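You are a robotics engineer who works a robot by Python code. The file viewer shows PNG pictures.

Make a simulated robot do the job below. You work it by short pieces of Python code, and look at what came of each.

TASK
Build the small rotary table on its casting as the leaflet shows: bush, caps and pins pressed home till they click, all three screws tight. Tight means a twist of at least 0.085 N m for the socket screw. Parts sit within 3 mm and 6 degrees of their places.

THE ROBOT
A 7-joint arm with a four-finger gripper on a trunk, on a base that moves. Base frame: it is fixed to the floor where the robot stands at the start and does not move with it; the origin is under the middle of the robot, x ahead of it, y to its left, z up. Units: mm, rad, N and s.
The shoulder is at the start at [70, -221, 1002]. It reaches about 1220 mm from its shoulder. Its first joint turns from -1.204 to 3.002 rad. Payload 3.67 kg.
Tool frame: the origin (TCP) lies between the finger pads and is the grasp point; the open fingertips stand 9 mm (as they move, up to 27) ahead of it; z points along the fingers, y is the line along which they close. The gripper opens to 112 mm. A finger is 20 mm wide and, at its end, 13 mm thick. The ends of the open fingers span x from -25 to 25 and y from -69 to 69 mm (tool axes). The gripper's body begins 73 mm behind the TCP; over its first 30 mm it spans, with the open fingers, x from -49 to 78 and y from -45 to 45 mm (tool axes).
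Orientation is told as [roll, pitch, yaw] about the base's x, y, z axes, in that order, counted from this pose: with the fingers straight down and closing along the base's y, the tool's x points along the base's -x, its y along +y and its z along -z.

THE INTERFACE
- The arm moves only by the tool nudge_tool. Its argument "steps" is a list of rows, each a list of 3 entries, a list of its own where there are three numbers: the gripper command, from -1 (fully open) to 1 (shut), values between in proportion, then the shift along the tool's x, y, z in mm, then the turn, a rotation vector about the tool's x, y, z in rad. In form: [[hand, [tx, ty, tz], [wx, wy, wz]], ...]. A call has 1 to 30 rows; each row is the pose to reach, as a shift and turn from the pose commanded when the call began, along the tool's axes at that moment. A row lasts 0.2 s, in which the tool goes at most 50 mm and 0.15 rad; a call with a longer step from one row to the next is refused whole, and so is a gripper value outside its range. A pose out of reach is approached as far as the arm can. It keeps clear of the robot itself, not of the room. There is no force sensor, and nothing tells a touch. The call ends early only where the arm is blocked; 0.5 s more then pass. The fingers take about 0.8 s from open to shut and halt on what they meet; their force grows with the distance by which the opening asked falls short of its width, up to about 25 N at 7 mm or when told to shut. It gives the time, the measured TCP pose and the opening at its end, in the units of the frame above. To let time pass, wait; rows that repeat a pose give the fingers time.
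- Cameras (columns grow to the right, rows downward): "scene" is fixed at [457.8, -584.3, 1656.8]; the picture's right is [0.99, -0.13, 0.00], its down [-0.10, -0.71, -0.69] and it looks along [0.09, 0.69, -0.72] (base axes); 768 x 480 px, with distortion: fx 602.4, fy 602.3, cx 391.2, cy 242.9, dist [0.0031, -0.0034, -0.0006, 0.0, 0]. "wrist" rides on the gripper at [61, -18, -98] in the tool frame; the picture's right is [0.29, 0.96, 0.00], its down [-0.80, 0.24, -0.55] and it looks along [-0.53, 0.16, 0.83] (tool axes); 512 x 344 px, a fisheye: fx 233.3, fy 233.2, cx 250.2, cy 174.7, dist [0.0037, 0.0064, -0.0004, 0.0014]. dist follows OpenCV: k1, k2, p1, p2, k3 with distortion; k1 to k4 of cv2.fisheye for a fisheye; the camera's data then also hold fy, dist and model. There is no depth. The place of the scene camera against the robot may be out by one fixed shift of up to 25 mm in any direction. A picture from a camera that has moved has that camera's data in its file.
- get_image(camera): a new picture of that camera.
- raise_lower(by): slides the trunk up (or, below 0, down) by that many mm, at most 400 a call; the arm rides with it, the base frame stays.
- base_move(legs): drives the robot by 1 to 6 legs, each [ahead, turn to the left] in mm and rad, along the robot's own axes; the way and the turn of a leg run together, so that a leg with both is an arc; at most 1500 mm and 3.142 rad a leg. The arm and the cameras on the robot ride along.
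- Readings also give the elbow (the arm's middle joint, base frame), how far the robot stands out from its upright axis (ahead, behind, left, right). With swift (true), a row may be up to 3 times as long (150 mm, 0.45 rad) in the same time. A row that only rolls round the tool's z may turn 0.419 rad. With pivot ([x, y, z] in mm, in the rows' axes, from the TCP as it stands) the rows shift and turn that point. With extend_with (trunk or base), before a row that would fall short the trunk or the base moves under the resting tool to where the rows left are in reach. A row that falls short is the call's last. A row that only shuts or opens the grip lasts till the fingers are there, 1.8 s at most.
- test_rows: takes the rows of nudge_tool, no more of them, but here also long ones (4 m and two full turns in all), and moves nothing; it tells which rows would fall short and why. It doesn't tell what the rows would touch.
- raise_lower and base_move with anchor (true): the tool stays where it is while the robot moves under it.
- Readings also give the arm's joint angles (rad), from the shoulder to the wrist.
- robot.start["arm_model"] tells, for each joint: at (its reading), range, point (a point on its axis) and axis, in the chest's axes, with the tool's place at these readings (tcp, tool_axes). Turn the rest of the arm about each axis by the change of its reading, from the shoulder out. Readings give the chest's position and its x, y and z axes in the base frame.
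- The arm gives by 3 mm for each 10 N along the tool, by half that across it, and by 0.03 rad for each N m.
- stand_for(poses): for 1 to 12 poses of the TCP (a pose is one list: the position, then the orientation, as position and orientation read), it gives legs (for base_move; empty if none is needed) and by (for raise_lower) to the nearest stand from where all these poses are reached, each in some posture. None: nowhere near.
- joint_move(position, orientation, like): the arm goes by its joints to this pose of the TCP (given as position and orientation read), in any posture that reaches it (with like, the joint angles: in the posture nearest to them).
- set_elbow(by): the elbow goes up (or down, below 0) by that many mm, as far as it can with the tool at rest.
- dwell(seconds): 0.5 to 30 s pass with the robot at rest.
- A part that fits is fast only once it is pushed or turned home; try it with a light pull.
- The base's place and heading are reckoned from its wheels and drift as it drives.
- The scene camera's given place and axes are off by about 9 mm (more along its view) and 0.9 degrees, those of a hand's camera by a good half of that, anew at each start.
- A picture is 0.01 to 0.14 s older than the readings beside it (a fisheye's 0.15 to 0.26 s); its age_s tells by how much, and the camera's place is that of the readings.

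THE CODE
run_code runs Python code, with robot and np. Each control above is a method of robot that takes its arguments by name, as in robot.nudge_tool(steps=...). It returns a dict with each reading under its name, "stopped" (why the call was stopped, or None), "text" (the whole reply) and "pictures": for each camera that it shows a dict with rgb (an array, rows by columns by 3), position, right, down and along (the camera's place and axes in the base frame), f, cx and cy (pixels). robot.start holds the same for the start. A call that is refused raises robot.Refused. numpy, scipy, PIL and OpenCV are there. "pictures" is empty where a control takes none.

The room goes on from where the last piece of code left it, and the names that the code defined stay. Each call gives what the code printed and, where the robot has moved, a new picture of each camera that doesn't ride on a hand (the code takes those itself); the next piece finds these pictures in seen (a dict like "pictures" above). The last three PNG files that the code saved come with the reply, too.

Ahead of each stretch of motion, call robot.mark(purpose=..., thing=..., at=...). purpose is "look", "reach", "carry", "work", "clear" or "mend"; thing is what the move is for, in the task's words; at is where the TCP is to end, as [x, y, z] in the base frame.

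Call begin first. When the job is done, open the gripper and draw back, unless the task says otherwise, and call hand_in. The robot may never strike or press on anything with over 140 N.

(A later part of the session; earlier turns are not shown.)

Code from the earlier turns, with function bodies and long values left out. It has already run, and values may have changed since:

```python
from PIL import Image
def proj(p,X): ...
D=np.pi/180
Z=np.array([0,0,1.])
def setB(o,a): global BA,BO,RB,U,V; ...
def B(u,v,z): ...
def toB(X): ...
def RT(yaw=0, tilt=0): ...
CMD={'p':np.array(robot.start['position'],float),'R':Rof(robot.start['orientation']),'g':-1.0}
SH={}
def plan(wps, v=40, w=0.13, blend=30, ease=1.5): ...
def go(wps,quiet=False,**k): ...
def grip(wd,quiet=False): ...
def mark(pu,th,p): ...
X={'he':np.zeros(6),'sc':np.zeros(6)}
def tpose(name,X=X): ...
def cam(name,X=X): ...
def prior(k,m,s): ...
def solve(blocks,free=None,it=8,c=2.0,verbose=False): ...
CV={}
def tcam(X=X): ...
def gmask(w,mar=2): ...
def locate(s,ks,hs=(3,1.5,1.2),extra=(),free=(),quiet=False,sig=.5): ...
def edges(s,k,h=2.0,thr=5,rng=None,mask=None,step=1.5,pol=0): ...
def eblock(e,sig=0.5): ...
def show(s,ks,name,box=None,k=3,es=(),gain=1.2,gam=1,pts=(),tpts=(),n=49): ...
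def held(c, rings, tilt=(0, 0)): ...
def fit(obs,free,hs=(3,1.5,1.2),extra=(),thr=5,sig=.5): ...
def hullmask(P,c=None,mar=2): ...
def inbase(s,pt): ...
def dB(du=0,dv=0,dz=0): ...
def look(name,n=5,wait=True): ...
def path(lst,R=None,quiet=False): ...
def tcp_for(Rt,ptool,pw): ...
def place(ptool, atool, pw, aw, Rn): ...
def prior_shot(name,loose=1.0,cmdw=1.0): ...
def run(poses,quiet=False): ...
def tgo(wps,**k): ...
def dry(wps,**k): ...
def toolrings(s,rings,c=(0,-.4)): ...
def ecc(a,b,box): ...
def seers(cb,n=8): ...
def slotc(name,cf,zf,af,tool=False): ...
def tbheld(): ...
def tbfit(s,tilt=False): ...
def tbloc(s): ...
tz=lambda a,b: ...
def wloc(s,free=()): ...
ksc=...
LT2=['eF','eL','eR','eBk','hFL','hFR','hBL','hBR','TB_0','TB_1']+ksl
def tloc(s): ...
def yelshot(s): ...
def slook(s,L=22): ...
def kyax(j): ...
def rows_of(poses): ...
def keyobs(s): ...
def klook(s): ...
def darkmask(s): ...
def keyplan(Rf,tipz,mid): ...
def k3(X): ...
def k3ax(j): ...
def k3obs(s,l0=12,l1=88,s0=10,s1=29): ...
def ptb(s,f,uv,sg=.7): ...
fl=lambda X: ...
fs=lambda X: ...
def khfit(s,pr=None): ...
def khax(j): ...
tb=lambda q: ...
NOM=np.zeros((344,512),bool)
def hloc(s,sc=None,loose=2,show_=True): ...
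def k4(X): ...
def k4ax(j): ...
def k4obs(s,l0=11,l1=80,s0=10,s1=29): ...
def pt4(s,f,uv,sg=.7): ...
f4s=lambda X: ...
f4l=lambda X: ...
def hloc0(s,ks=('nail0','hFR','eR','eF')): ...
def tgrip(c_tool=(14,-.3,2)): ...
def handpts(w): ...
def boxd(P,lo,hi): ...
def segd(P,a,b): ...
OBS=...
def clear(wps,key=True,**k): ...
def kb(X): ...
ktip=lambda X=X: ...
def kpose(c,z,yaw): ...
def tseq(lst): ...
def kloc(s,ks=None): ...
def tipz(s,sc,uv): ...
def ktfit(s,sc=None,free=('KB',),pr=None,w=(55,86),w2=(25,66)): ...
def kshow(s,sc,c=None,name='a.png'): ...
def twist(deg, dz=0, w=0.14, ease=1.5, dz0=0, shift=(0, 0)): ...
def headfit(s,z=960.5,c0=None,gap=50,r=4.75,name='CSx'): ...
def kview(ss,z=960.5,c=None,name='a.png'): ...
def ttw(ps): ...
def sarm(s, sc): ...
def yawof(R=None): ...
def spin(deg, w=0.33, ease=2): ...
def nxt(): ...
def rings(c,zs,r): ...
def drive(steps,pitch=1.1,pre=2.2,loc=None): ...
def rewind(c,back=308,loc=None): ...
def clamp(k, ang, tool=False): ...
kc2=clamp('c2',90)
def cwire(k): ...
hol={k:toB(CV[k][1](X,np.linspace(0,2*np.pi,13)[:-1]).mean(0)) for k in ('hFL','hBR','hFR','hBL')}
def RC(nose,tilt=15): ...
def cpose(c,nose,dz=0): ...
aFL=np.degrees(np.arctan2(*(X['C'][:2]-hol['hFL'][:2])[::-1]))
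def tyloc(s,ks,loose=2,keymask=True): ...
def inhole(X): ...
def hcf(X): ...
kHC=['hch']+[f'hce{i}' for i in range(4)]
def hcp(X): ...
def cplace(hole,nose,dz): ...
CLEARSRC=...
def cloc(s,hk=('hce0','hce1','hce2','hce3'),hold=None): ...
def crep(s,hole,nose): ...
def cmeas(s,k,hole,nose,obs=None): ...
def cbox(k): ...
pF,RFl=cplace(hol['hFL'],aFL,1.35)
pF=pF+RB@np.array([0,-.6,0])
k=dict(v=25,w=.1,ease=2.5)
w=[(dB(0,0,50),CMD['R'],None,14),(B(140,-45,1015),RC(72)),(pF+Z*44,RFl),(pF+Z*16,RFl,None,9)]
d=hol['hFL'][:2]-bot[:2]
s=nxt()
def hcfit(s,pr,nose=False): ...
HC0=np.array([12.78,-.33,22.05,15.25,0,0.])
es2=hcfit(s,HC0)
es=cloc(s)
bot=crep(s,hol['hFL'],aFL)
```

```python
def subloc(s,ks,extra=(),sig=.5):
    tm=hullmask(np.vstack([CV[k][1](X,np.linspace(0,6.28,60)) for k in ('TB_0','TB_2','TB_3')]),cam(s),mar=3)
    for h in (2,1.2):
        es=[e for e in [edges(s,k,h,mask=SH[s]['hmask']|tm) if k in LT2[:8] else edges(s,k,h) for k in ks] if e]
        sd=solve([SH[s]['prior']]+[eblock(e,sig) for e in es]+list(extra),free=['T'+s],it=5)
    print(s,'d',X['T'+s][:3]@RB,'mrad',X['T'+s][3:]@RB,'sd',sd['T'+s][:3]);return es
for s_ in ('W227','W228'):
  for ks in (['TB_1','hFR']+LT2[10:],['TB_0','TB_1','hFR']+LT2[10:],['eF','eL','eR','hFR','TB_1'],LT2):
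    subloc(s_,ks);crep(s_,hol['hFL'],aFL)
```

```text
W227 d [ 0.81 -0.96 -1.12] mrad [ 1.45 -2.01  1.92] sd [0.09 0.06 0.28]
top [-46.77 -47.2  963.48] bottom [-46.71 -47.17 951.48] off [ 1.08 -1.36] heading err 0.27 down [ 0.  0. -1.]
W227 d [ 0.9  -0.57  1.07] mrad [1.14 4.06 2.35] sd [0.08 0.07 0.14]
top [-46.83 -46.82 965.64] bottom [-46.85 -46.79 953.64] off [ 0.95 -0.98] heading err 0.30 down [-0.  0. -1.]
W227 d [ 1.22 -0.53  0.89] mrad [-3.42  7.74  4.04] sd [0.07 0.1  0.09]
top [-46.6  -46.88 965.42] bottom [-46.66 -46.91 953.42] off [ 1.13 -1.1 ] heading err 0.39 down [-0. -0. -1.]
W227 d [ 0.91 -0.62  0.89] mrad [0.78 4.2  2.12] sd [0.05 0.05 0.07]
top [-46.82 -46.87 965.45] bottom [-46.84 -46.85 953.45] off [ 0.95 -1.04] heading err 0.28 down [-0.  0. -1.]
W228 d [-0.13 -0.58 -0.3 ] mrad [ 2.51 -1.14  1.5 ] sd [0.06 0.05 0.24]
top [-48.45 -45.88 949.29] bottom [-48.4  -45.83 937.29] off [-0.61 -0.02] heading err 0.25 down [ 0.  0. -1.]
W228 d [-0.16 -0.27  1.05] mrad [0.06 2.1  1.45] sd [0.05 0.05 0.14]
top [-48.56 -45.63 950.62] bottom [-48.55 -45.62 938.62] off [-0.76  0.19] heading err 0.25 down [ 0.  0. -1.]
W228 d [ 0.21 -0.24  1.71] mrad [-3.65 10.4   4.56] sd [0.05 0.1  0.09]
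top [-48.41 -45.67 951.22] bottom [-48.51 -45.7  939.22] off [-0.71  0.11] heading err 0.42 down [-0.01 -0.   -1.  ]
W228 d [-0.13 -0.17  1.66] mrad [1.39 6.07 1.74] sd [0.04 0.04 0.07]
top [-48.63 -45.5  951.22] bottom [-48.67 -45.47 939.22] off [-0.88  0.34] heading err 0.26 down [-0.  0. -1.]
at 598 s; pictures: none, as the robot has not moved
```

```python
path([(.4,-.1,-.3),(.62,-.15,-1),(.62,-.15,-2.1)])
s=nxt();look(s);es2=hcfit(s,HC0);es=cloc(s);bot=crep(s,hol['hFL'],aFL)
for ks in (['TB_1','hFR']+LT2[10:],['TB_0','TB_1','hFR']+LT2[10:]): subloc(s,ks);crep(s,hol['hFL'],aFL)
```

```text
t 599.1 cmd [-52.31 -50.52 972.14] err [-0.14  0.97  0.46] mrad [-3.  1.  4.] open 20.0 q [ 1.95 -0.28 -1.07  1.74 -2.01  1.39 -0.41]
fit res 0.177 {'HC': ([12.98, -0.27, 22.04, 15.26, -0.03, -0.0], [0.09, 0.09, 0.15, 0.1, 0.29, 0.1])}
W229 d [ 0.48 -0.19  1.65] mrad [1.43 5.39 1.71] sd [0.03 0.04 0.07] res 0.26
top [-47.36 -45.68 949.11] bottom [-47.39 -45.65 937.11] off [0.4  0.16] heading err 0.25 down [-0.  0. -1.]
W229 d [ 0.5  -0.57 -0.09] mrad [ 2.62 -0.71  1.7 ] sd [0.05 0.05 0.23]
top [-47.19 -46.03 947.41] bottom [-47.15 -45.98 935.41] off [ 0.64 -0.17] heading err 0.25 down [ 0.  0. -1.]
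W229 d [ 0.47 -0.26  1.17] mrad [-6.05  3.43  0.85] sd [0.04 0.05 0.13]
top [-47.31 -45.94 948.6 ] bottom [-47.32 -46.   936.6 ] off [ 0.47 -0.18] heading err 0.20 down [-0. -0. -1.]
at 600 s; pictures: scene
```

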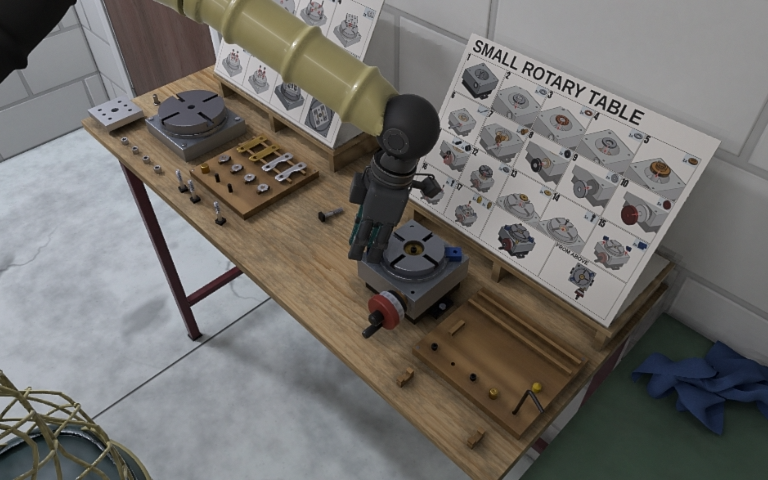

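```python
path([(-.3,0,-.3),(-.3,0,-.9)])
s=nxt();look(s);es2=hcfit(s,HC0);es=cloc(s);bot=crep(s,hol['hFL'],aFL)
for ks in (['TB_0','TB_1','hFR']+LT2[10:],): subloc(s,ks);crep(s,hol['hFL'],aFL)
```

```text
t 600.7 cmd [-52.61 -50.52 971.24] err [-2.2   1.03  1.66] mrad [ 2. -2.  2.] open 20.0 q [ 1.95 -0.28 -1.07  1.74 -2.01  1.39 -0.41]
fit res 0.189 {'HC': ([12.98, -0.28, 22.05, 15.26, -0.03, -0.0], [0.09, 0.09, 0.15, 0.1, 0.29, 0.1])}
W230 d [ 0.13 -0.26  2.25] mrad [5.26 4.21 1.32] sd [0.03 0.04 0.07] res 0.27
top [-47.98 -45.65 948.83] bottom [-47.99 -45.57 936.83] off [-0.2   0.24] heading err 0.23 down [-0.    0.01 -1.  ]
W230 d [ 0.15 -0.21  2.49] mrad [5.41 4.11 2.19] sd [0.04 0.05 0.12]
top [-47.97 -45.6  949.07] bottom [-47.98 -45.52 937.08] off [-0.19  0.29] heading err 0.28 down [-0.    0.01 -1.  ]
at 601 s; pictures: scene
```

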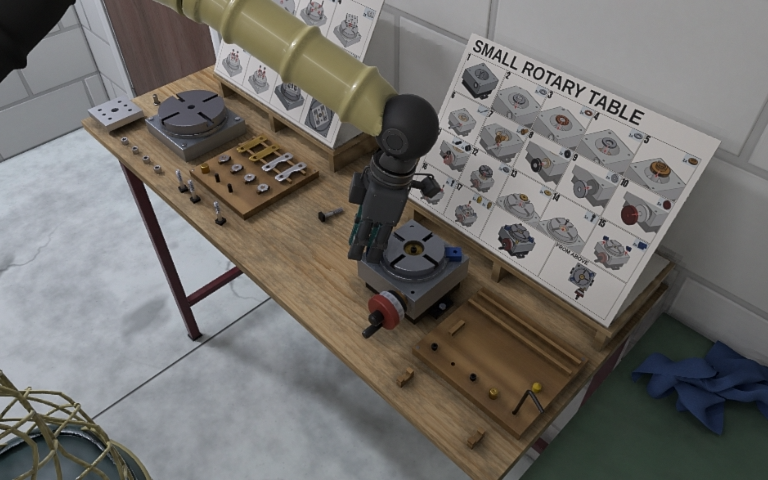

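```python
mark('clear','clamp',dB(0,0,32));grip(27)
s=nxt();look(s);es=cloc(s);X['c2']=np.r_[hol['hFL'][:2],948.65];X['c2a']=np.array([aFL]);cmeas(s,'c2',hol['hFL'],aFL)
OCC=[cbox('c1'),cbox('c2')]
print(ksc,X['H'],X['Hn'],[X[k+'r'] for k in ksc],X['SC1'],X['SC3'])
OBS['cl1']=((34,36,935),(60,62,949));OBS['cl2']=((-61,-59,935),(-35,-33,949))
SH_=np.array([16.5,-.3,19.0]);Rs=RT(135);ps=tcp_for(Rs,SH_,B(*X['SC1'],885.3))+RB@np.array([.3,-.9,.2])
w=[(dB(0,0,34),CMD['R'],None,12),(B(50,-70,1010),RT(135,5),18),(ps+Z*85-U*5,Rs),(ps+Z*16,Rs,None,14)]
k=dict(v=30,w=.12,ease=2);print(dry(w,**k),clear(w,**k))
mark('reach','socket screw',ps)
tgo(w,**k)
s=nxt();look(s);TYK=['SC1_0','TH_0','SC3_0','nail0','OL_0']
SH[s]['prior']=prior_shot(s,loose=2);es=locate(s,TYK);t,R=tpose(s);h=(B(*X['SC1'],885.3+16)-t)@R;print('head in tool',h)
show(s,TYK,'a.png',box=(110,0,470,260),k=4,es=es,gain=1.6,gam=.8,n=14);
```

```text
t 602.6 cmd [-52.61 -50.52 971.24] err [-1.2   0.37  0.96] mrad [ 2. -2.  2.] open 27.1 q [ 1.95 -0.28 -1.07  1.74 -2.01  1.39 -0.41]
W231 d [ 0.3  -0.18  1.1 ] mrad [4.78 4.88 0.92] sd [0.03 0.04 0.07] res 0.28
fit res 0.172 {'c2': ([-48.08, -45.73, 948.65], [0.08, 0.09, 0.1]), 'c2a': ([44.6], [0.81])}
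off [-0.29  0.08] heading [-0.54]
['H0', 'H1', 'H2', 'H3'] [16.8  -0.4  18.88] [0. 0.] [array([2.9, 0. ]), array([4.6, 0. ]), array([4.6, 5.5]), array([ 2.7, 22. ])] [117.51 -73.3 ] [193.66 -72.91]
(15, 'every row is in reach') {'bench': (33.8, 14), 'cast': (6.2, 0), 'table': (3.3, 0), 'hw': (0.0, 12), 'handle': (24.8, 12), 'tray': (18.8, 14), 'cl1': (77.5, 5), 'cl2': (2.6, 0), 'leaf': (99.1, 0), 'key': (94.9, 14)}
t 606.4 cmd [106.36 -86.08 920.5 ] err [ 0.59  1.46 -1.1 ] mrad [-5.  4.  2.] open 17.6 q [ 1.9  -0.08 -1.09  1.77 -1.85  1.09 -0.67]
W232 tcp [107.17 -85.64 920.12] d [ 0.82  0.44 -0.38] mrad [-2.16  4.47  3.18] sd [0.16 0.16 0.33 2.55 2.57 1.58] res 0.1327938102463825
head in tool [16.13 -1.33 18.75]
at 607 s; pictures: scene, a.png
```

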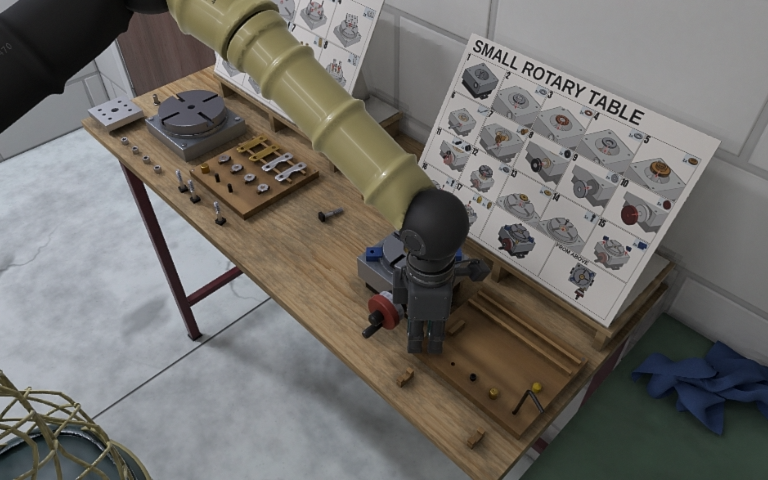

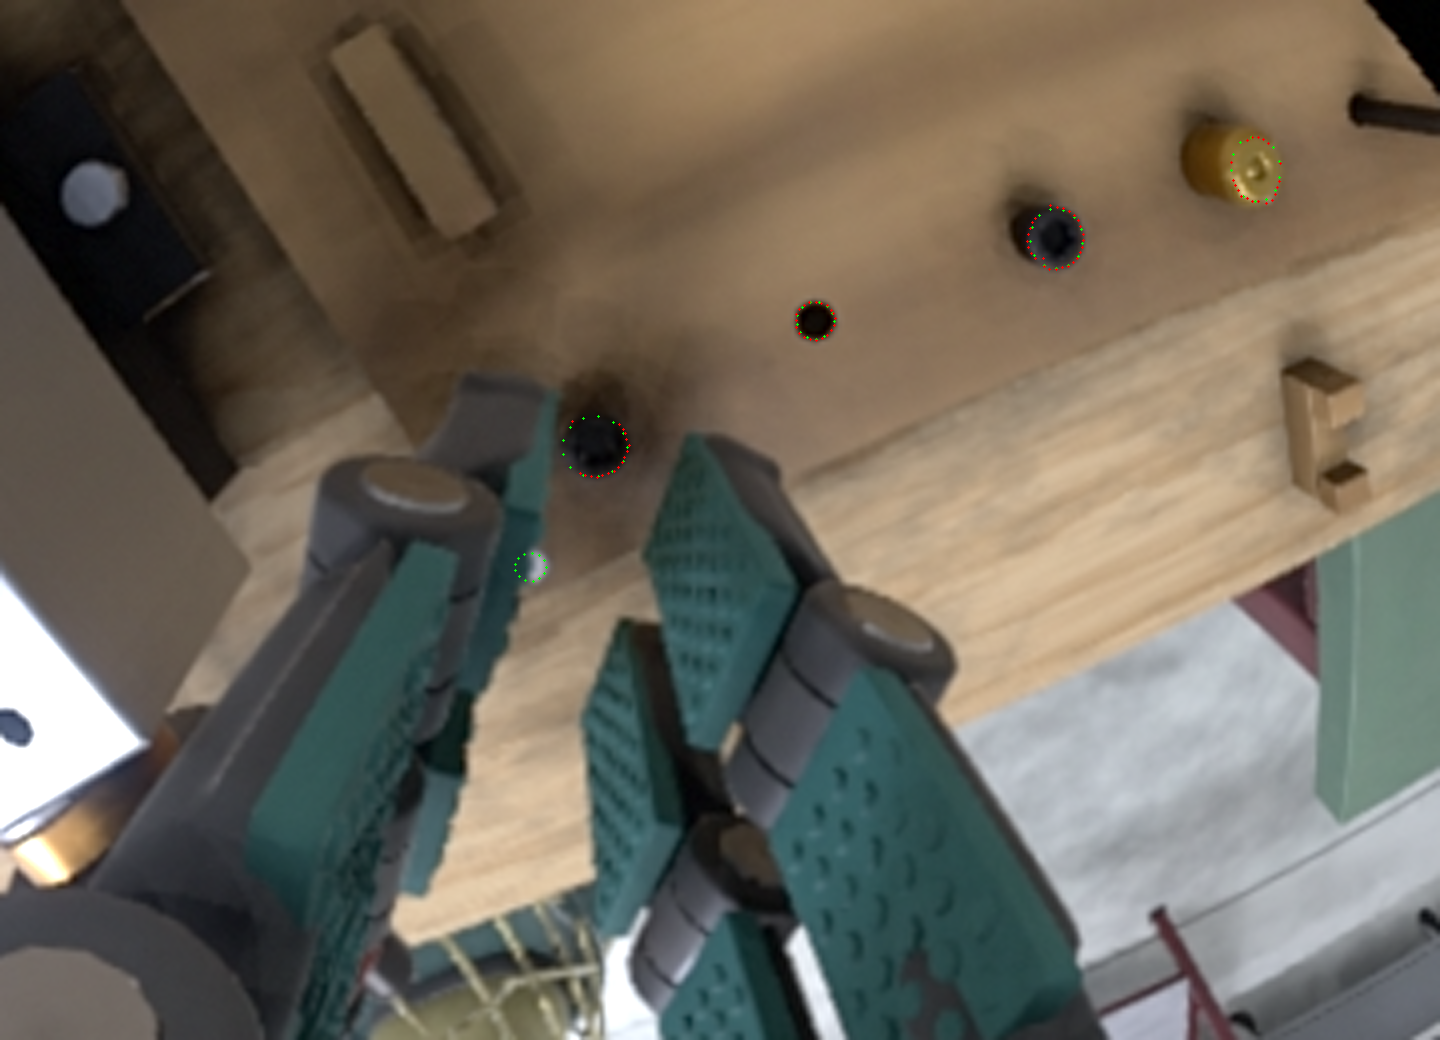

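```python
del OBS['hw']
CLEARSRC=CLEARSRC.replace("Q=P[(P","rr=np.hypot(P[:,0]-37,P[:,2]-921);dd['hw']=min(np.hypot(np.maximum(rr-r_,0),np.maximum(np.maximum(a_-P[:,1],P[:,1]-b_),0)).min() for r_,a_,b_ in ((29,-111,-76),(16,-76,-62),(12,-130,-110)));Q=P[(P",1);exec(CLEARSRC)
dd=R@(np.array([h[0]-16.5,h[1]+.3,0]))@RB;print(dd)
w=[(dB(dd[0],dd[1],-4),None,None,4),(dB(dd[0],dd[1],-15.8),None,None,4)]
print(clear(w))
```

```text
[-0.99  0.46  0.  ]
{'bench': (18.0, 5), 'cast': (19.5, 5), 'table': (46.9, 5), 'handle': (25.0, 2), 'tray': (3.0, 5), 'cl1': (78.9, 5), 'cl2': (84.6, 5), 'hw': (1.2, 3), 'leaf': (118.7, 5), 'key': (91.3, 5)}
at 607 s; pictures: none, as the robot has not moved
```

```python
go(w)
s=nxt();look(s);SH[s]['prior']=prior_shot(s,loose=2);es=locate(s,TYK);t,R=tpose(s);h=(B(*X['SC1'],885.3)-t)@R;print('head in tool',h)
if abs(h[1]+.3)<1.2 and abs(h[2]-19)<1:
    grip(0)
    mark('carry','socket screw',dB(0,0,30))
    go([(dB(0,0,26),None,None,6)],ease=2)
    s=nxt();look(s)
    ksc=held([h[0],-.35,h[2]],[(2.9,0),(4.6,0),(4.6,5.8),(2.7,23.2)])
    a=show(s,ksc,None,box=(238,100,278,145),k=18,gain=3,gam=.7,n=16);b=show(s,[],None,box=(238,100,278,145),k=18,gain=3,gam=.7);Image.fromarray(np.hstack([a,b])).save('a.png')
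```

```text
t 608.3 cmd [105.36 -85.62 904.7 ] err [-0.68  1.5  -0.8 ] mrad [-4.  5.  2.] open 17.6 q [ 1.89 -0.07 -1.08  1.76 -1.83  1.07 -0.68]
W233 tcp [105.72 -85.37 904.53] d [ 0.36  0.25 -0.17] mrad [-2.85  5.39  2.91] sd [0.13 0.15 0.32 2.51 2.52 1.56] res 0.18799931118928043
head in tool [16.99 -0.12 19.13]
t 609.3 cmd [105.36 -85.62 904.7 ] err [-0.1   1.93 -0.2 ] mrad [-4.  5.  2.] open 9.5 q [ 1.89 -0.07 -1.08  1.77 -1.83  1.07 -0.68]
t 611.1 cmd [105.36 -85.62 930.7 ] err [-1.6   0.82  0.6 ] mrad [-4.  5.  2.] open 9.5 q [ 1.92 -0.09 -1.1   1.77 -1.86  1.1  -0.67]
at 612 s; pictures: scene, a.png
```

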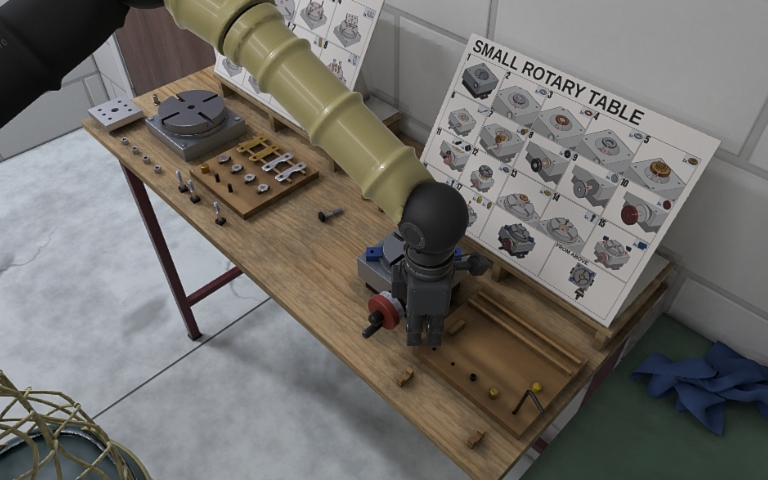

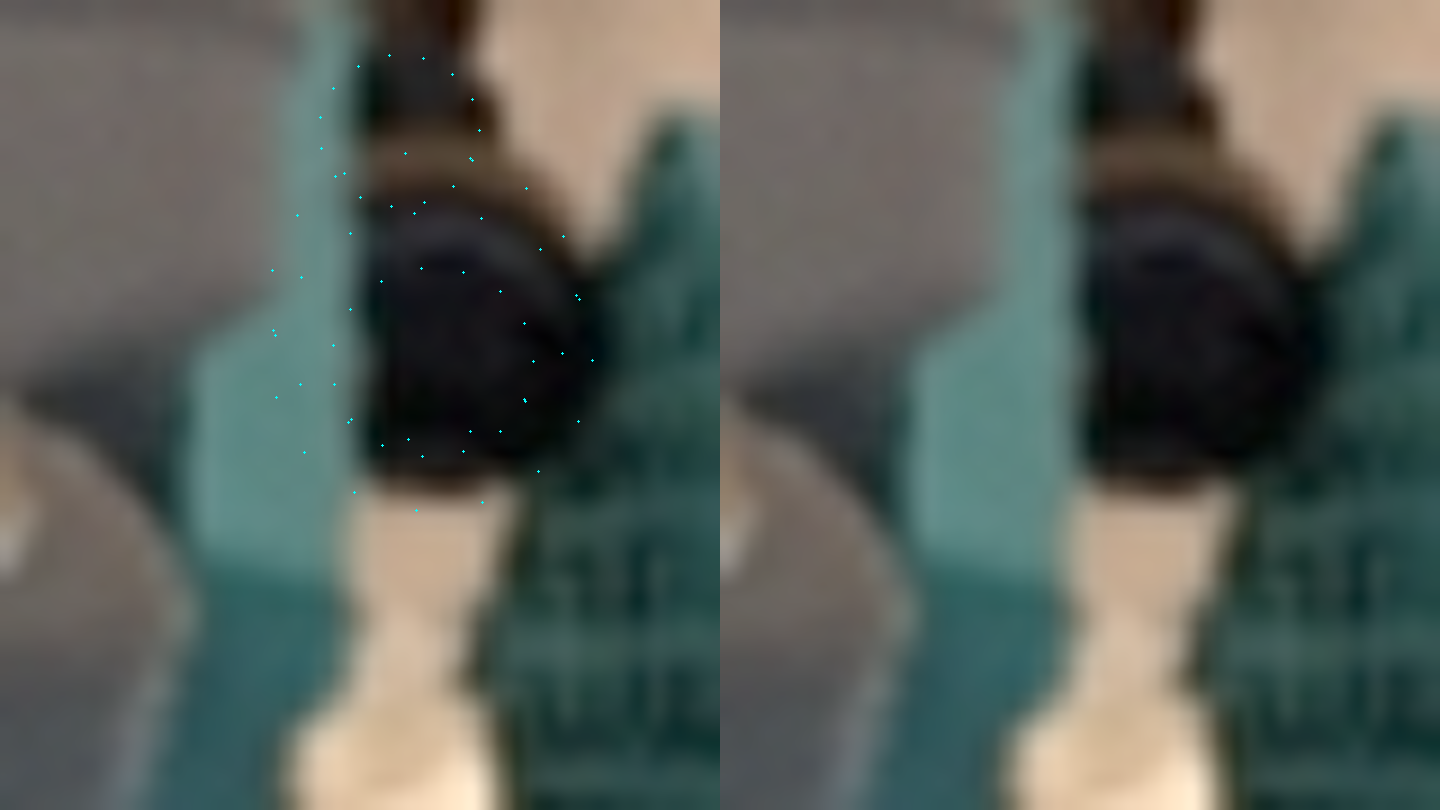

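```python
def stip(X=X): n=np.array([X['Hn'][0]/100,X['Hn'][1]/100,1]);n/=np.linalg.norm(n);return X['H']+n*23.2,n
def spose(c,z,yaw): p,n=stip();return place(p,n,B(c[0],c[1],z),-Z,RT(yaw))
w=[(dB(8,0,75),None,None,16),spose((70,-45),978,135),spose((-22,-34),970,135)]
k=dict(v=22,w=.1,ease=2.5);print(dry(w,**k),clear(w,**k))
mark('carry','socket screw',spose(hol['hFL'],936,135)[0])
tgo(w,**k)
s=nxt();look(s)
a=show(s,ksc,None,box=(238,94,278,139),k=18,gain=2.2,gam=.7,n=16);b=show(s,[],None,box=(238,94,278,139),k=18,gain=2.2,gam=.7);Image.fromarray(np.hstack([a,b])).save('a.png')
```

```text
(14, 'every row is in reach') {'bench': (48.9, 0), 'cast': (29.7, 0), 'table': (28.6, 13), 'handle': (24.6, 0), 'tray': (33.9, 0), 'cl1': (76.0, 9), 'cl2': (38.4, 13), 'hw': (13.0, 0), 'leaf': (132.3, 0), 'key': (101.2, 0)}
t 614.8 cmd [ -33.76  -46.26 1012.33] err [-0.58  0.07  1.27] mrad [-4.  5.  2.] open 9.5 q [ 2.09 -0.31 -1.01  1.85 -1.99  1.11 -0.43]
at 615 s; pictures: scene, a.png
```

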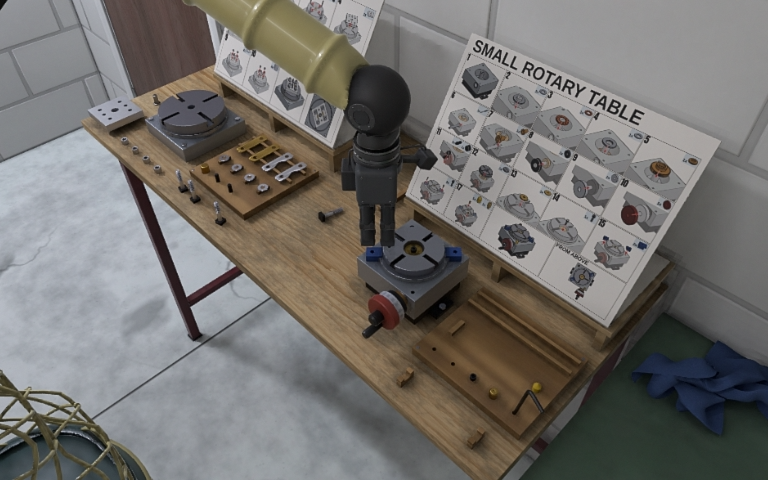

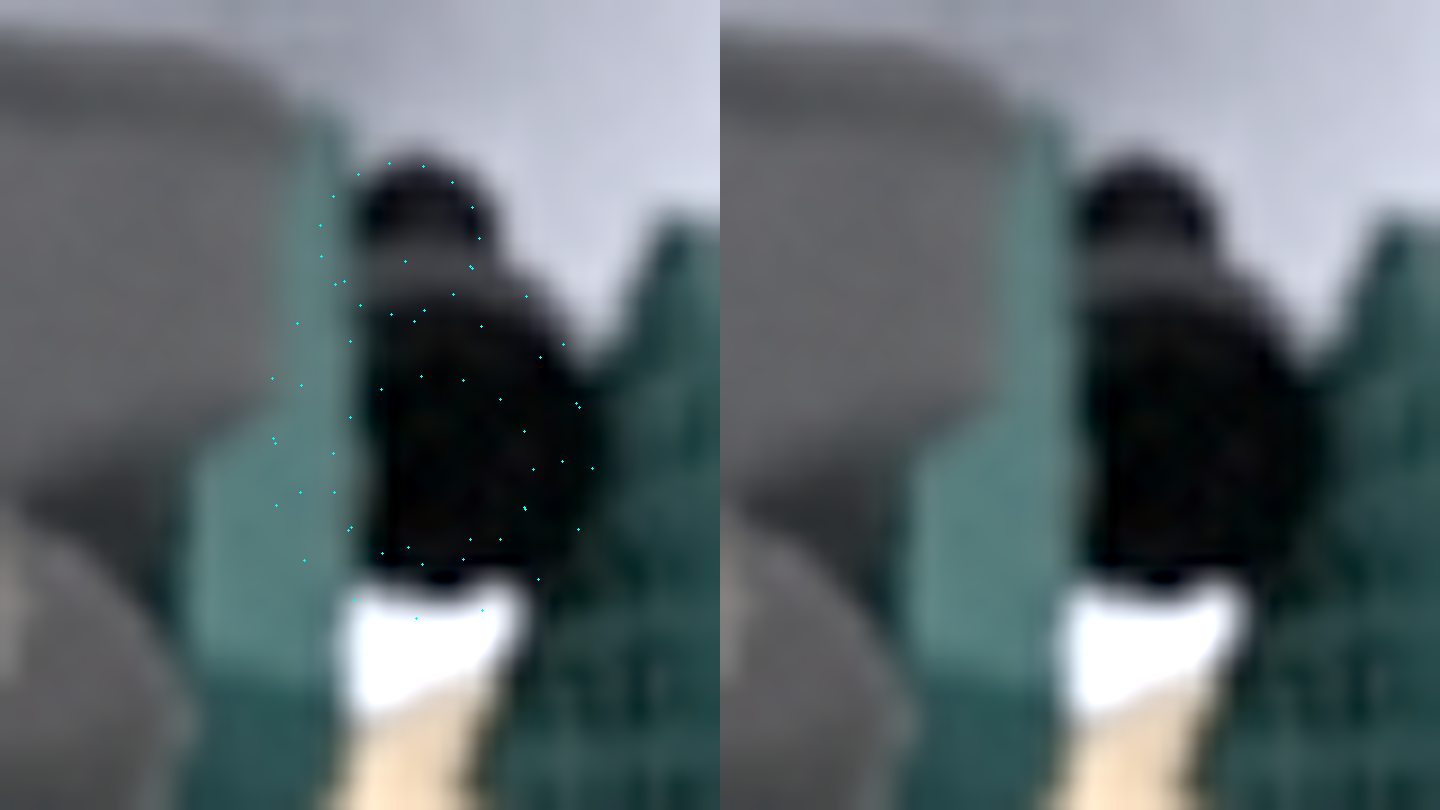

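```python
def arc_img(k,a0,a1):
    # parameter range of a held ring whose picture lies between two picture directions (deg, 90=up)
    t=np.linspace(0,2*np.pi,361);uv=proj(tcam(),CV[k][1](X,t));c=uv.mean(0);an=np.degrees(np.arctan2(-(uv[:,1]-c[1]),uv[:,0]-c[0]))
    f=lambda a:t[np.abs((an-a+180)%360-180).argmin()];t0,t1,tm=f(a0),f(a1),f((a0+a1)/2)
    if (tm-t0)%(2*np.pi)>(t1-t0)%(2*np.pi): t0,t1=t1,t0
    return (t0,t0+(t1-t0)%(2*np.pi))
def scfit(s,H0):
    SH[s]['tmask']=NOM
    ob=[(s,'H3',arc_img('H3',0,105)),(s,'H1',arc_img('H1',-110,-62)),(s,'H2',arc_img('H2',15,55))]
    es=fit(ob,['H','Hn'],hs=(2,1.2),thr=4,extra=[prior('H',H0,[.6,.15,.3]),prior('Hn',[0,0],[3,2])]);print('tip in tool',stip()[0]);return es
X['H3r'][0]=2.8;H0=X['H'].copy();es=scfit(s,H0)
a=show(s,ksc,None,box=(238,94,278,139),k=18,es=es,gain=2.2,gam=.7,n=16)
hold=lambda:np.vstack([CV[k][1](X,np.linspace(0,6.28,20)) for k in ksc])
def hview(s,k):
    # where the clamp's hole is, from this picture
    hm=SH[s]['hmask'];SH[s]['hmask']=gmask(SH[s]['open'],1)|hullmask(hold(),mar=1)
    c0=X[k].copy();es=fit([(s,k+'0')]+[(s,f'{k}e{i}') for i in range(4)],[k,k+'a'],hs=(2,1.2),thr=4,extra=[prior(k,c0,[1,1,.05])]);SH[s]['hmask']=hm;return es
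es=cloc(s,hold=hold());print(inbase(s,stip()[0]),X['c2'])
b=show(s,LT2+kc2+['c20'],None,box=(150,60,330,222),k=5,es=es,gain=1.6,gam=.8,n=16);Image.fromarray(np.hstack([a,b])).save('a.png')
```

```text
fit res 0.175 {'H': ([17.45, -0.29, 19.11], [0.16, 0.13, 0.29]), 'Hn': ([-0.39, 1.66], [1.0, 1.23])}
tip in tool [17.36  0.09 42.31]
W235 d [ 0.05 -0.16  0.99] mrad [ 2.87  8.98 -2.29] sd [0.09 0.08 0.1 ] res 0.17
[-21.72 -34.12 970.93] [-48.08 -45.73 948.65]
at 615 s; pictures: a.png
```

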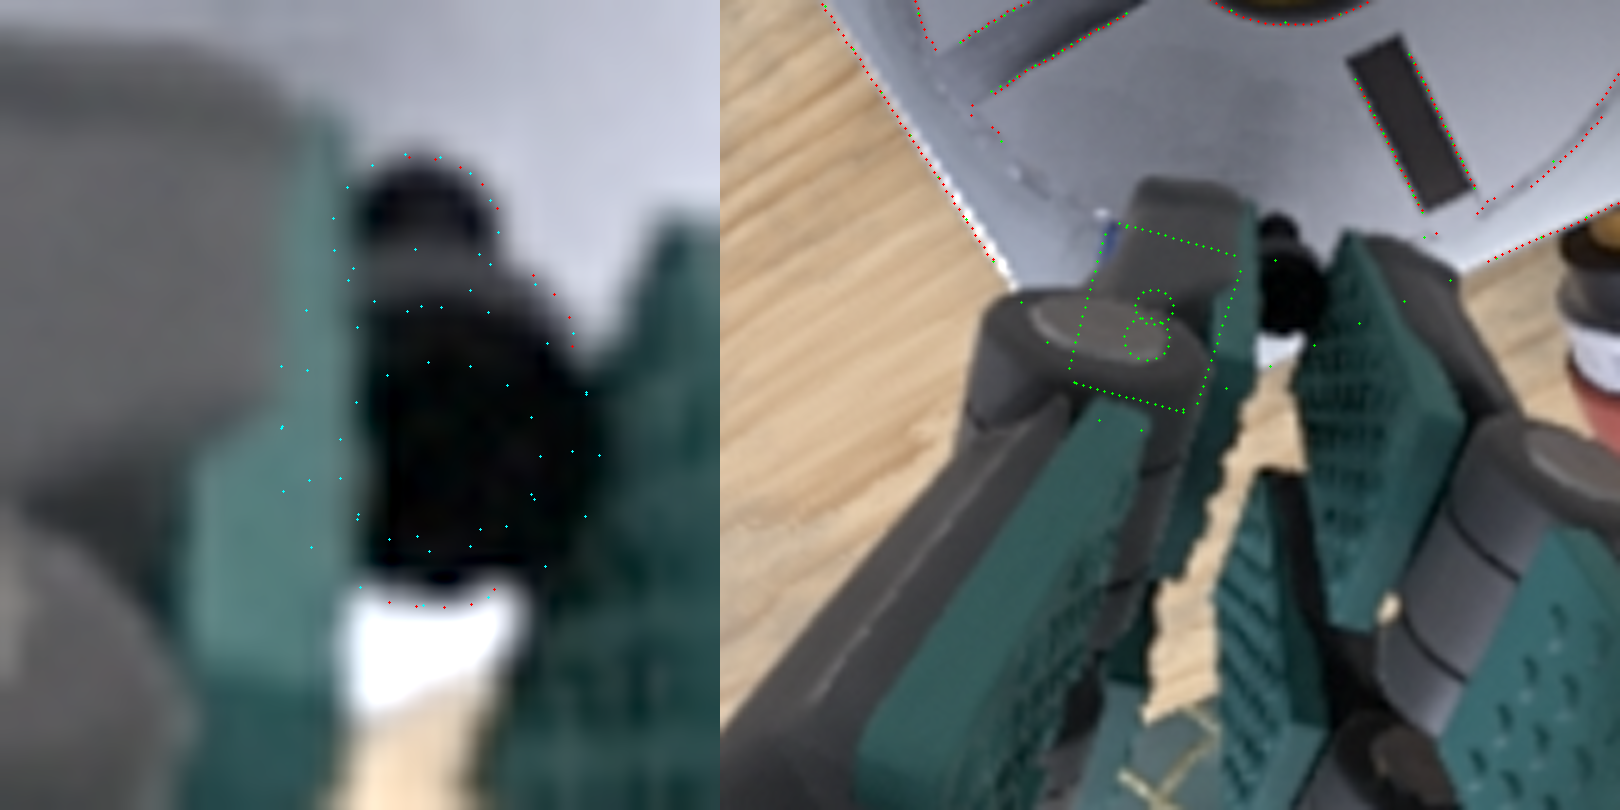

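```python
X['Hn']*=.6;X['H'][1]=-.2
tgt=X['c2'][:2]
w=[spose(tgt+[.3,-.2],968,135),spose(tgt+[.3,-.2],951,135)+(None,5)]
print(clear(w,v=9,ease=2,blend=12));tgo(w,v=9,ease=2,blend=12)
s=nxt();look(s);es=cloc(s,hold=hold());print('tip',inbase(s,stip()[0]),'hole',X['c2'])
a=show(s,ksc+['c20']+kc2,None,box=(228,80,288,140),k=13,gain=2.2,gam=.7,n=16);b=show(s,[],None,box=(228,80,288,140),k=13,gain=2.2,gam=.7);Image.fromarray(np.hstack([a,b])).save('a.png')
```

```text
{'bench': (108.2, 8), 'cast': (32.9, 8), 'table': (14.4, 8), 'handle': (92.5, 8), 'tray': (149.4, 0), 'cl1': (91.3, 0), 'cl2': (19.4, 8), 'hw': (61.4, 8), 'leaf': (135.1, 0), 'key': (266.9, 0)}
t 617.5 cmd [-59.87 -58.58 993.27] err [-1.41  1.46 -0.47] mrad [-5.  4. -2.] open 9.5 q [ 2.25 -0.23 -0.78  1.91 -2.14  0.9  -0.33]
W236 d [0.31 0.25 1.24] mrad [-4.38 13.37 -1.36] sd [0.07 0.07 0.11] res 0.2
tip [-48.02 -45.88 952.03] hole [-48.08 -45.73 948.65]
at 618 s; pictures: scene, a.png
```

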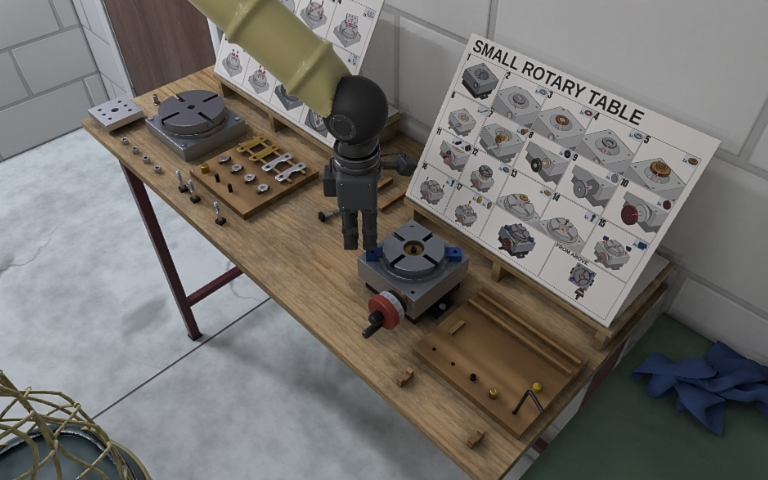

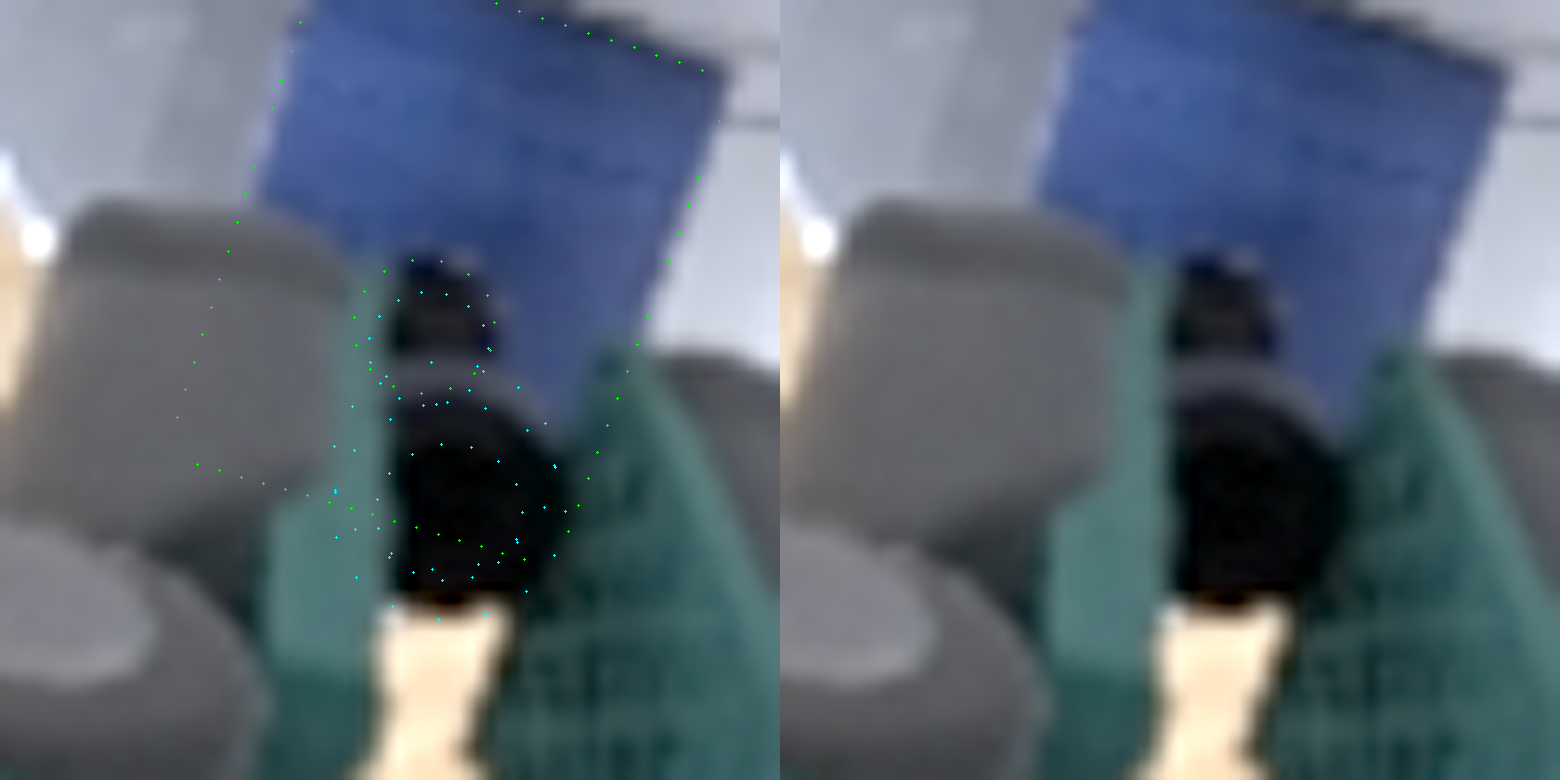

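```python
es=hview(s,'c2');d=X['c2'][:2]-inbase(s,stip()[0])[:2];print(d);z0=X['T'+s][2]
path([(*d,-1.2),(*d,-2.5),(*d,-3.8),(*d,-5),(*d,-6.3)])
s=nxt();look(s);es=cloc(s,hold=hold());hview(s,'c2');print('tip',inbase(s,stip()[0]),'hole',X['c2'],'resist',X['T'+s][2]-z0)
a=show(s,ksc+['c20']+kc2,None,box=(228,80,288,140),k=13,gain=2.2,gam=.7,n=16);b=show(s,[],None,box=(228,80,288,140),k=13,gain=2.2,gam=.7);Image.fromarray(np.hstack([a,b])).save('a.png')
```

```text
fit res 0.215 {'c2': ([-47.3, -44.98, 948.65], [0.11, 0.11, 0.05]), 'c2a': ([43.73], [0.78])}
[0.71 0.9 ]
t 619.3 cmd [-59.16 -57.68 986.97] err [-1.6   0.9   0.33] mrad [-5.  4. -2.] open 9.5 q [ 2.24 -0.22 -0.78  1.9  -2.14  0.89 -0.34]
W237 d [ 0.4  -0.31  1.82] mrad [-4.32 13.95 -0.59] sd [0.06 0.06 0.1 ] res 0.18
fit res 0.223 {'c2': ([-47.12, -45.4, 948.65], [0.12, 0.14, 0.05]), 'c2a': ([46.53], [0.9])}
tip [-47.24 -45.53 946.3 ] hole [-47.12 -45.4  948.65] resist 0.5713962234873808
at 620 s; pictures: scene, a.png
```

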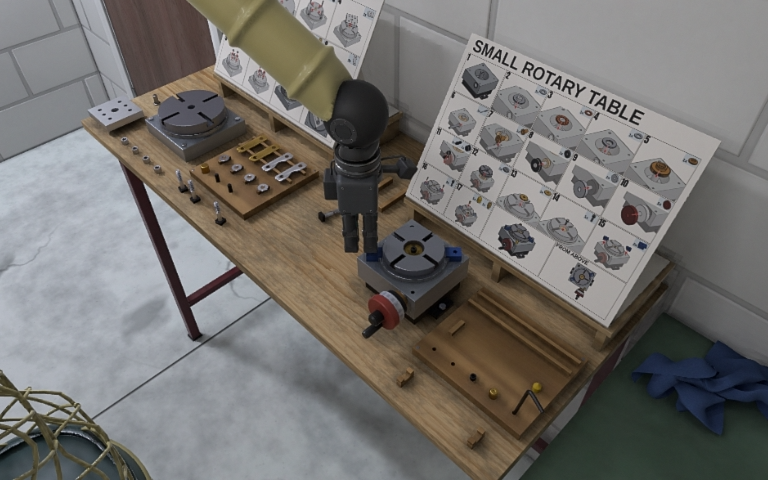

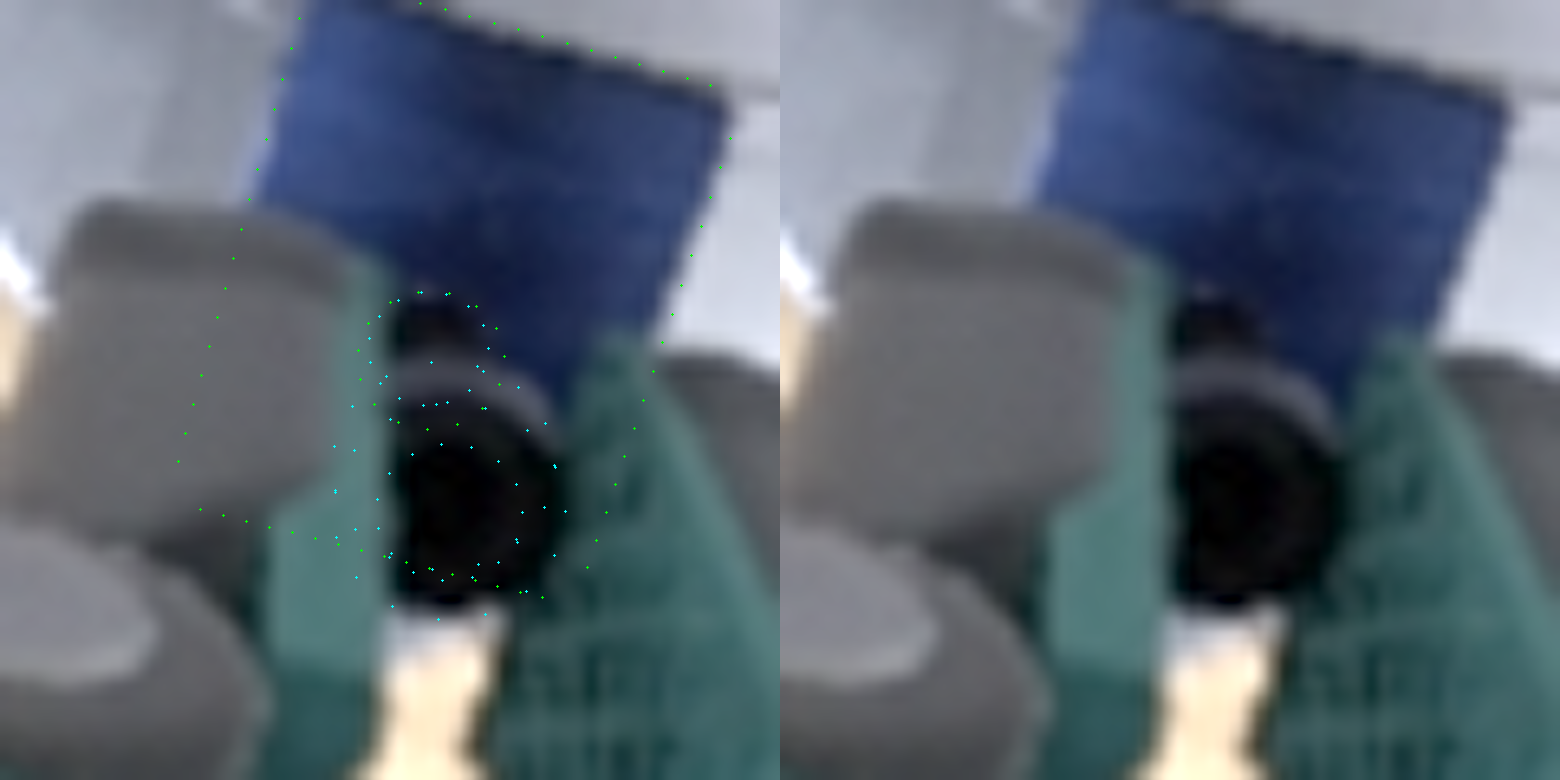

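```python
def hview(s,k):
    hm=SH[s]['hmask'];SH[s]['hmask']=gmask(SH[s]['open'],1)|hullmask(hold(),mar=1)
    a=X[k+'a'][0]*D;CV[k+'nb']=([k,k+'a'],lambda X,t:CV[k+'e1'][1](X,t)-Z*3.6,False)
    c0=X[k].copy();es=fit([(s,k+'0'),(s,k+'nb'),(s,k+'e0'),(s,k+'e2')],[k,k+'a'],hs=(2,1.2),thr=4,extra=[prior(k,c0,[1,1,.05])]);SH[s]['hmask']=hm;return es
hview('W236','c2');hview('W237','c2')
d=hol['hFL'][:2]-inbase(s,stip()[0])[:2];print(d)
go([(dB(*d,-2),None,None,2),(dB(*d,-10.0),None,None,2.5)])
s=nxt();look(s);es=cloc(s,hold=hold());hview(s,'c2');print('tip',inbase(s,stip()[0]),'resist',X['T'+s][2]-z0)
a=show(s,ksc+['c20']+kc2,None,box=(228,80,288,140),k=13,gain=2.2,gam=.7,n=16);b=show(s,[],None,box=(228,80,288,140),k=13,gain=2.2,gam=.7);Image.fromarray(np.hstack([a,b])).save('a.png')
```

```text
fit res 0.219 {'c2': ([-47.65, -45.42, 948.65], [0.12, 0.12, 0.05]), 'c2a': ([44.13], [0.84])}
fit res 0.226 {'c2': ([-47.59, -45.78, 948.64], [0.13, 0.14, 0.05]), 'c2a': ([46.06], [0.91])}
[-0.55 -0.28]
t 621.2 cmd [-59.7  -57.96 976.97] err [-0.35  0.13  1.23] mrad [-5.  4. -2.] open 9.5 q [ 2.23 -0.22 -0.77  1.91 -2.12  0.87 -0.35]
W238 d [ 0.59 -0.58  1.37] mrad [-8.7  14.48 -1.52] sd [0.04 0.05 0.08] res 0.17
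fit res 0.207 {'c2': ([-47.52, -45.95, 948.64], [0.14, 0.14, 0.05]), 'c2a': ([46.94], [0.83])}
tip [-47.62 -46.28 935.79] resist 0.12414008391975528
at 622 s; pictures: scene, a.png
```

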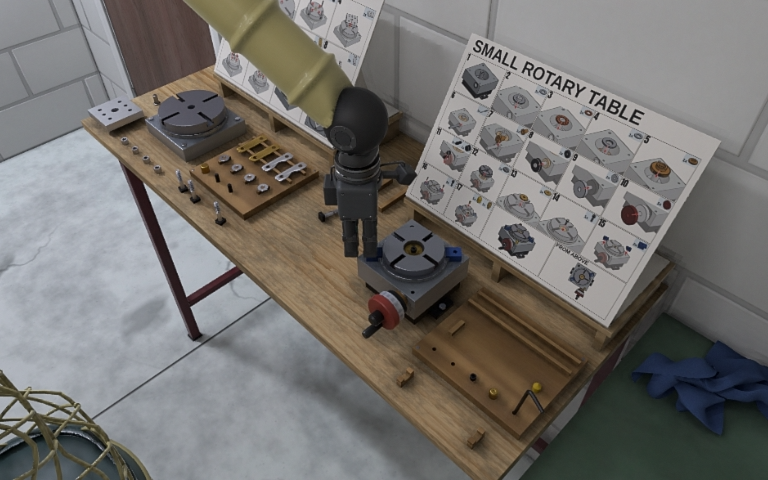

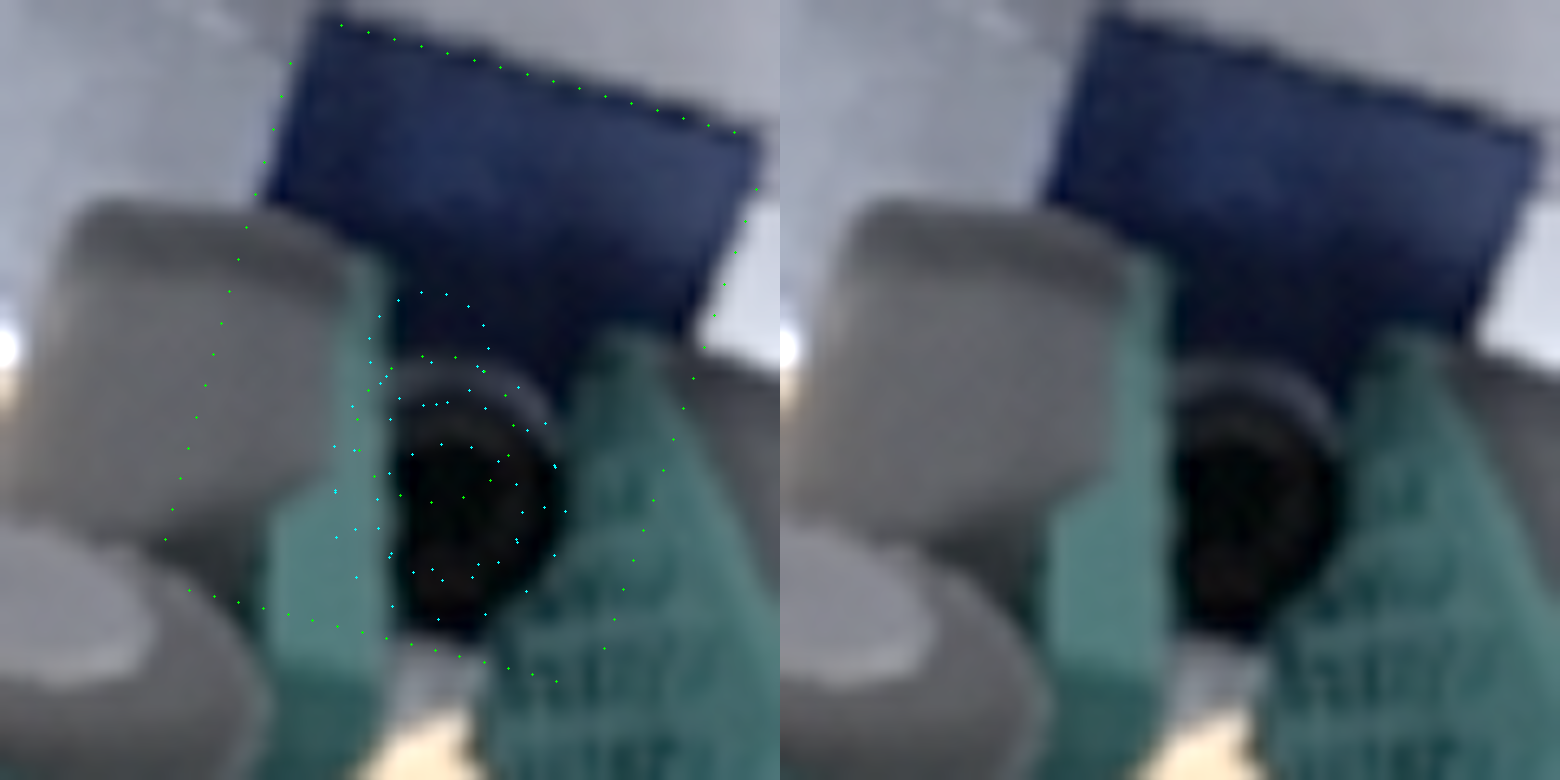

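```python
path([(-.15,.4,-.3),(-.15,.4,-1.3),(-.15,.4,-2.6)])
s=nxt();look(s);es=cloc(s,hold=hold());hview(s,'c2');print('tip',inbase(s,stip()[0]),'head',inbase(s,X['H']),'resist',X['T'+s][2]-z0)
```

```text
t 622.5 cmd [-59.85 -57.56 974.37] err [-0.34 -0.28  3.83] mrad [-5.  1. -4.] open 9.5 q [ 2.23 -0.22 -0.77  1.91 -2.12  0.87 -0.34]
W239 d [ 0.63 -0.99  3.94] mrad [-7.84 12.28 -3.13] sd [0.04 0.05 0.09] res 0.18
fit res 0.214 {'c2': ([-47.46, -45.99, 948.63], [0.14, 0.14, 0.05]), 'c2a': ([47.23], [0.85])}
tip [-47.61 -46.28 935.79] head [-47.32 -46.1  958.99] resist 2.6936499683840482
at 623 s; pictures: scene
```

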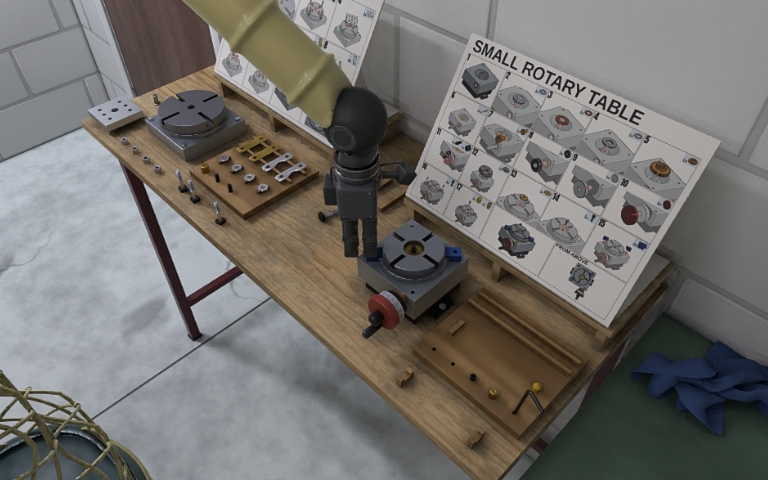

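```python
mark('work','socket screw',CMD['p'])
path([(0,0,1.6),(0,0.05,2.9)])
s=nxt();look(s);es=cloc(s,hold=hold());print('tip',inbase(s,stip()[0]),'resist',X['T'+s][2]-z0)
def stwist(deg,dz0=0,dz=0,w=.1,shift=(0,0)):
    global ktip
    kt=ktip;ktip=lambda X=X:stip()[0]
    try: return twist(deg,dz=dz,dz0=dz0,w=w,shift=shift)
    finally: ktip=kt
d=hol['hFL'][:2]-inbase(s,stip()[0])[:2];print(d)
if np.linalg.norm(d)<.5:
    path([(*d,-.5),(*d,-1.9)],quiet=True)
    run(stwist(32,dz=.1))
    s=nxt();look(s);es=cloc(s,hold=hold());hview(s,'c2');print('tip',inbase(s,stip()[0]),'resist',X['T'+s][2]-z0)
    show(s,LT2+ksc+kc2,'a.png',box=(150,0,400,200),k=5,es=es,gain=1.8,gam=.8,n=16);
```

```text
t 623.7 cmd [-59.85 -57.51 977.27] err [-0.28 -0.25  0.93] mrad [-7.  2. -4.] open 9.5 q [ 2.23 -0.22 -0.77  1.91 -2.12  0.88 -0.34]
W240 d [ 0.73 -0.96  1.09] mrad [-10.39  14.65  -2.53] sd [0.04 0.05 0.08] res 0.17
tip [-47.62 -46.3  935.79] resist -0.1537850972058894
[-0.17  0.49]
at 624 s; pictures: scene
```

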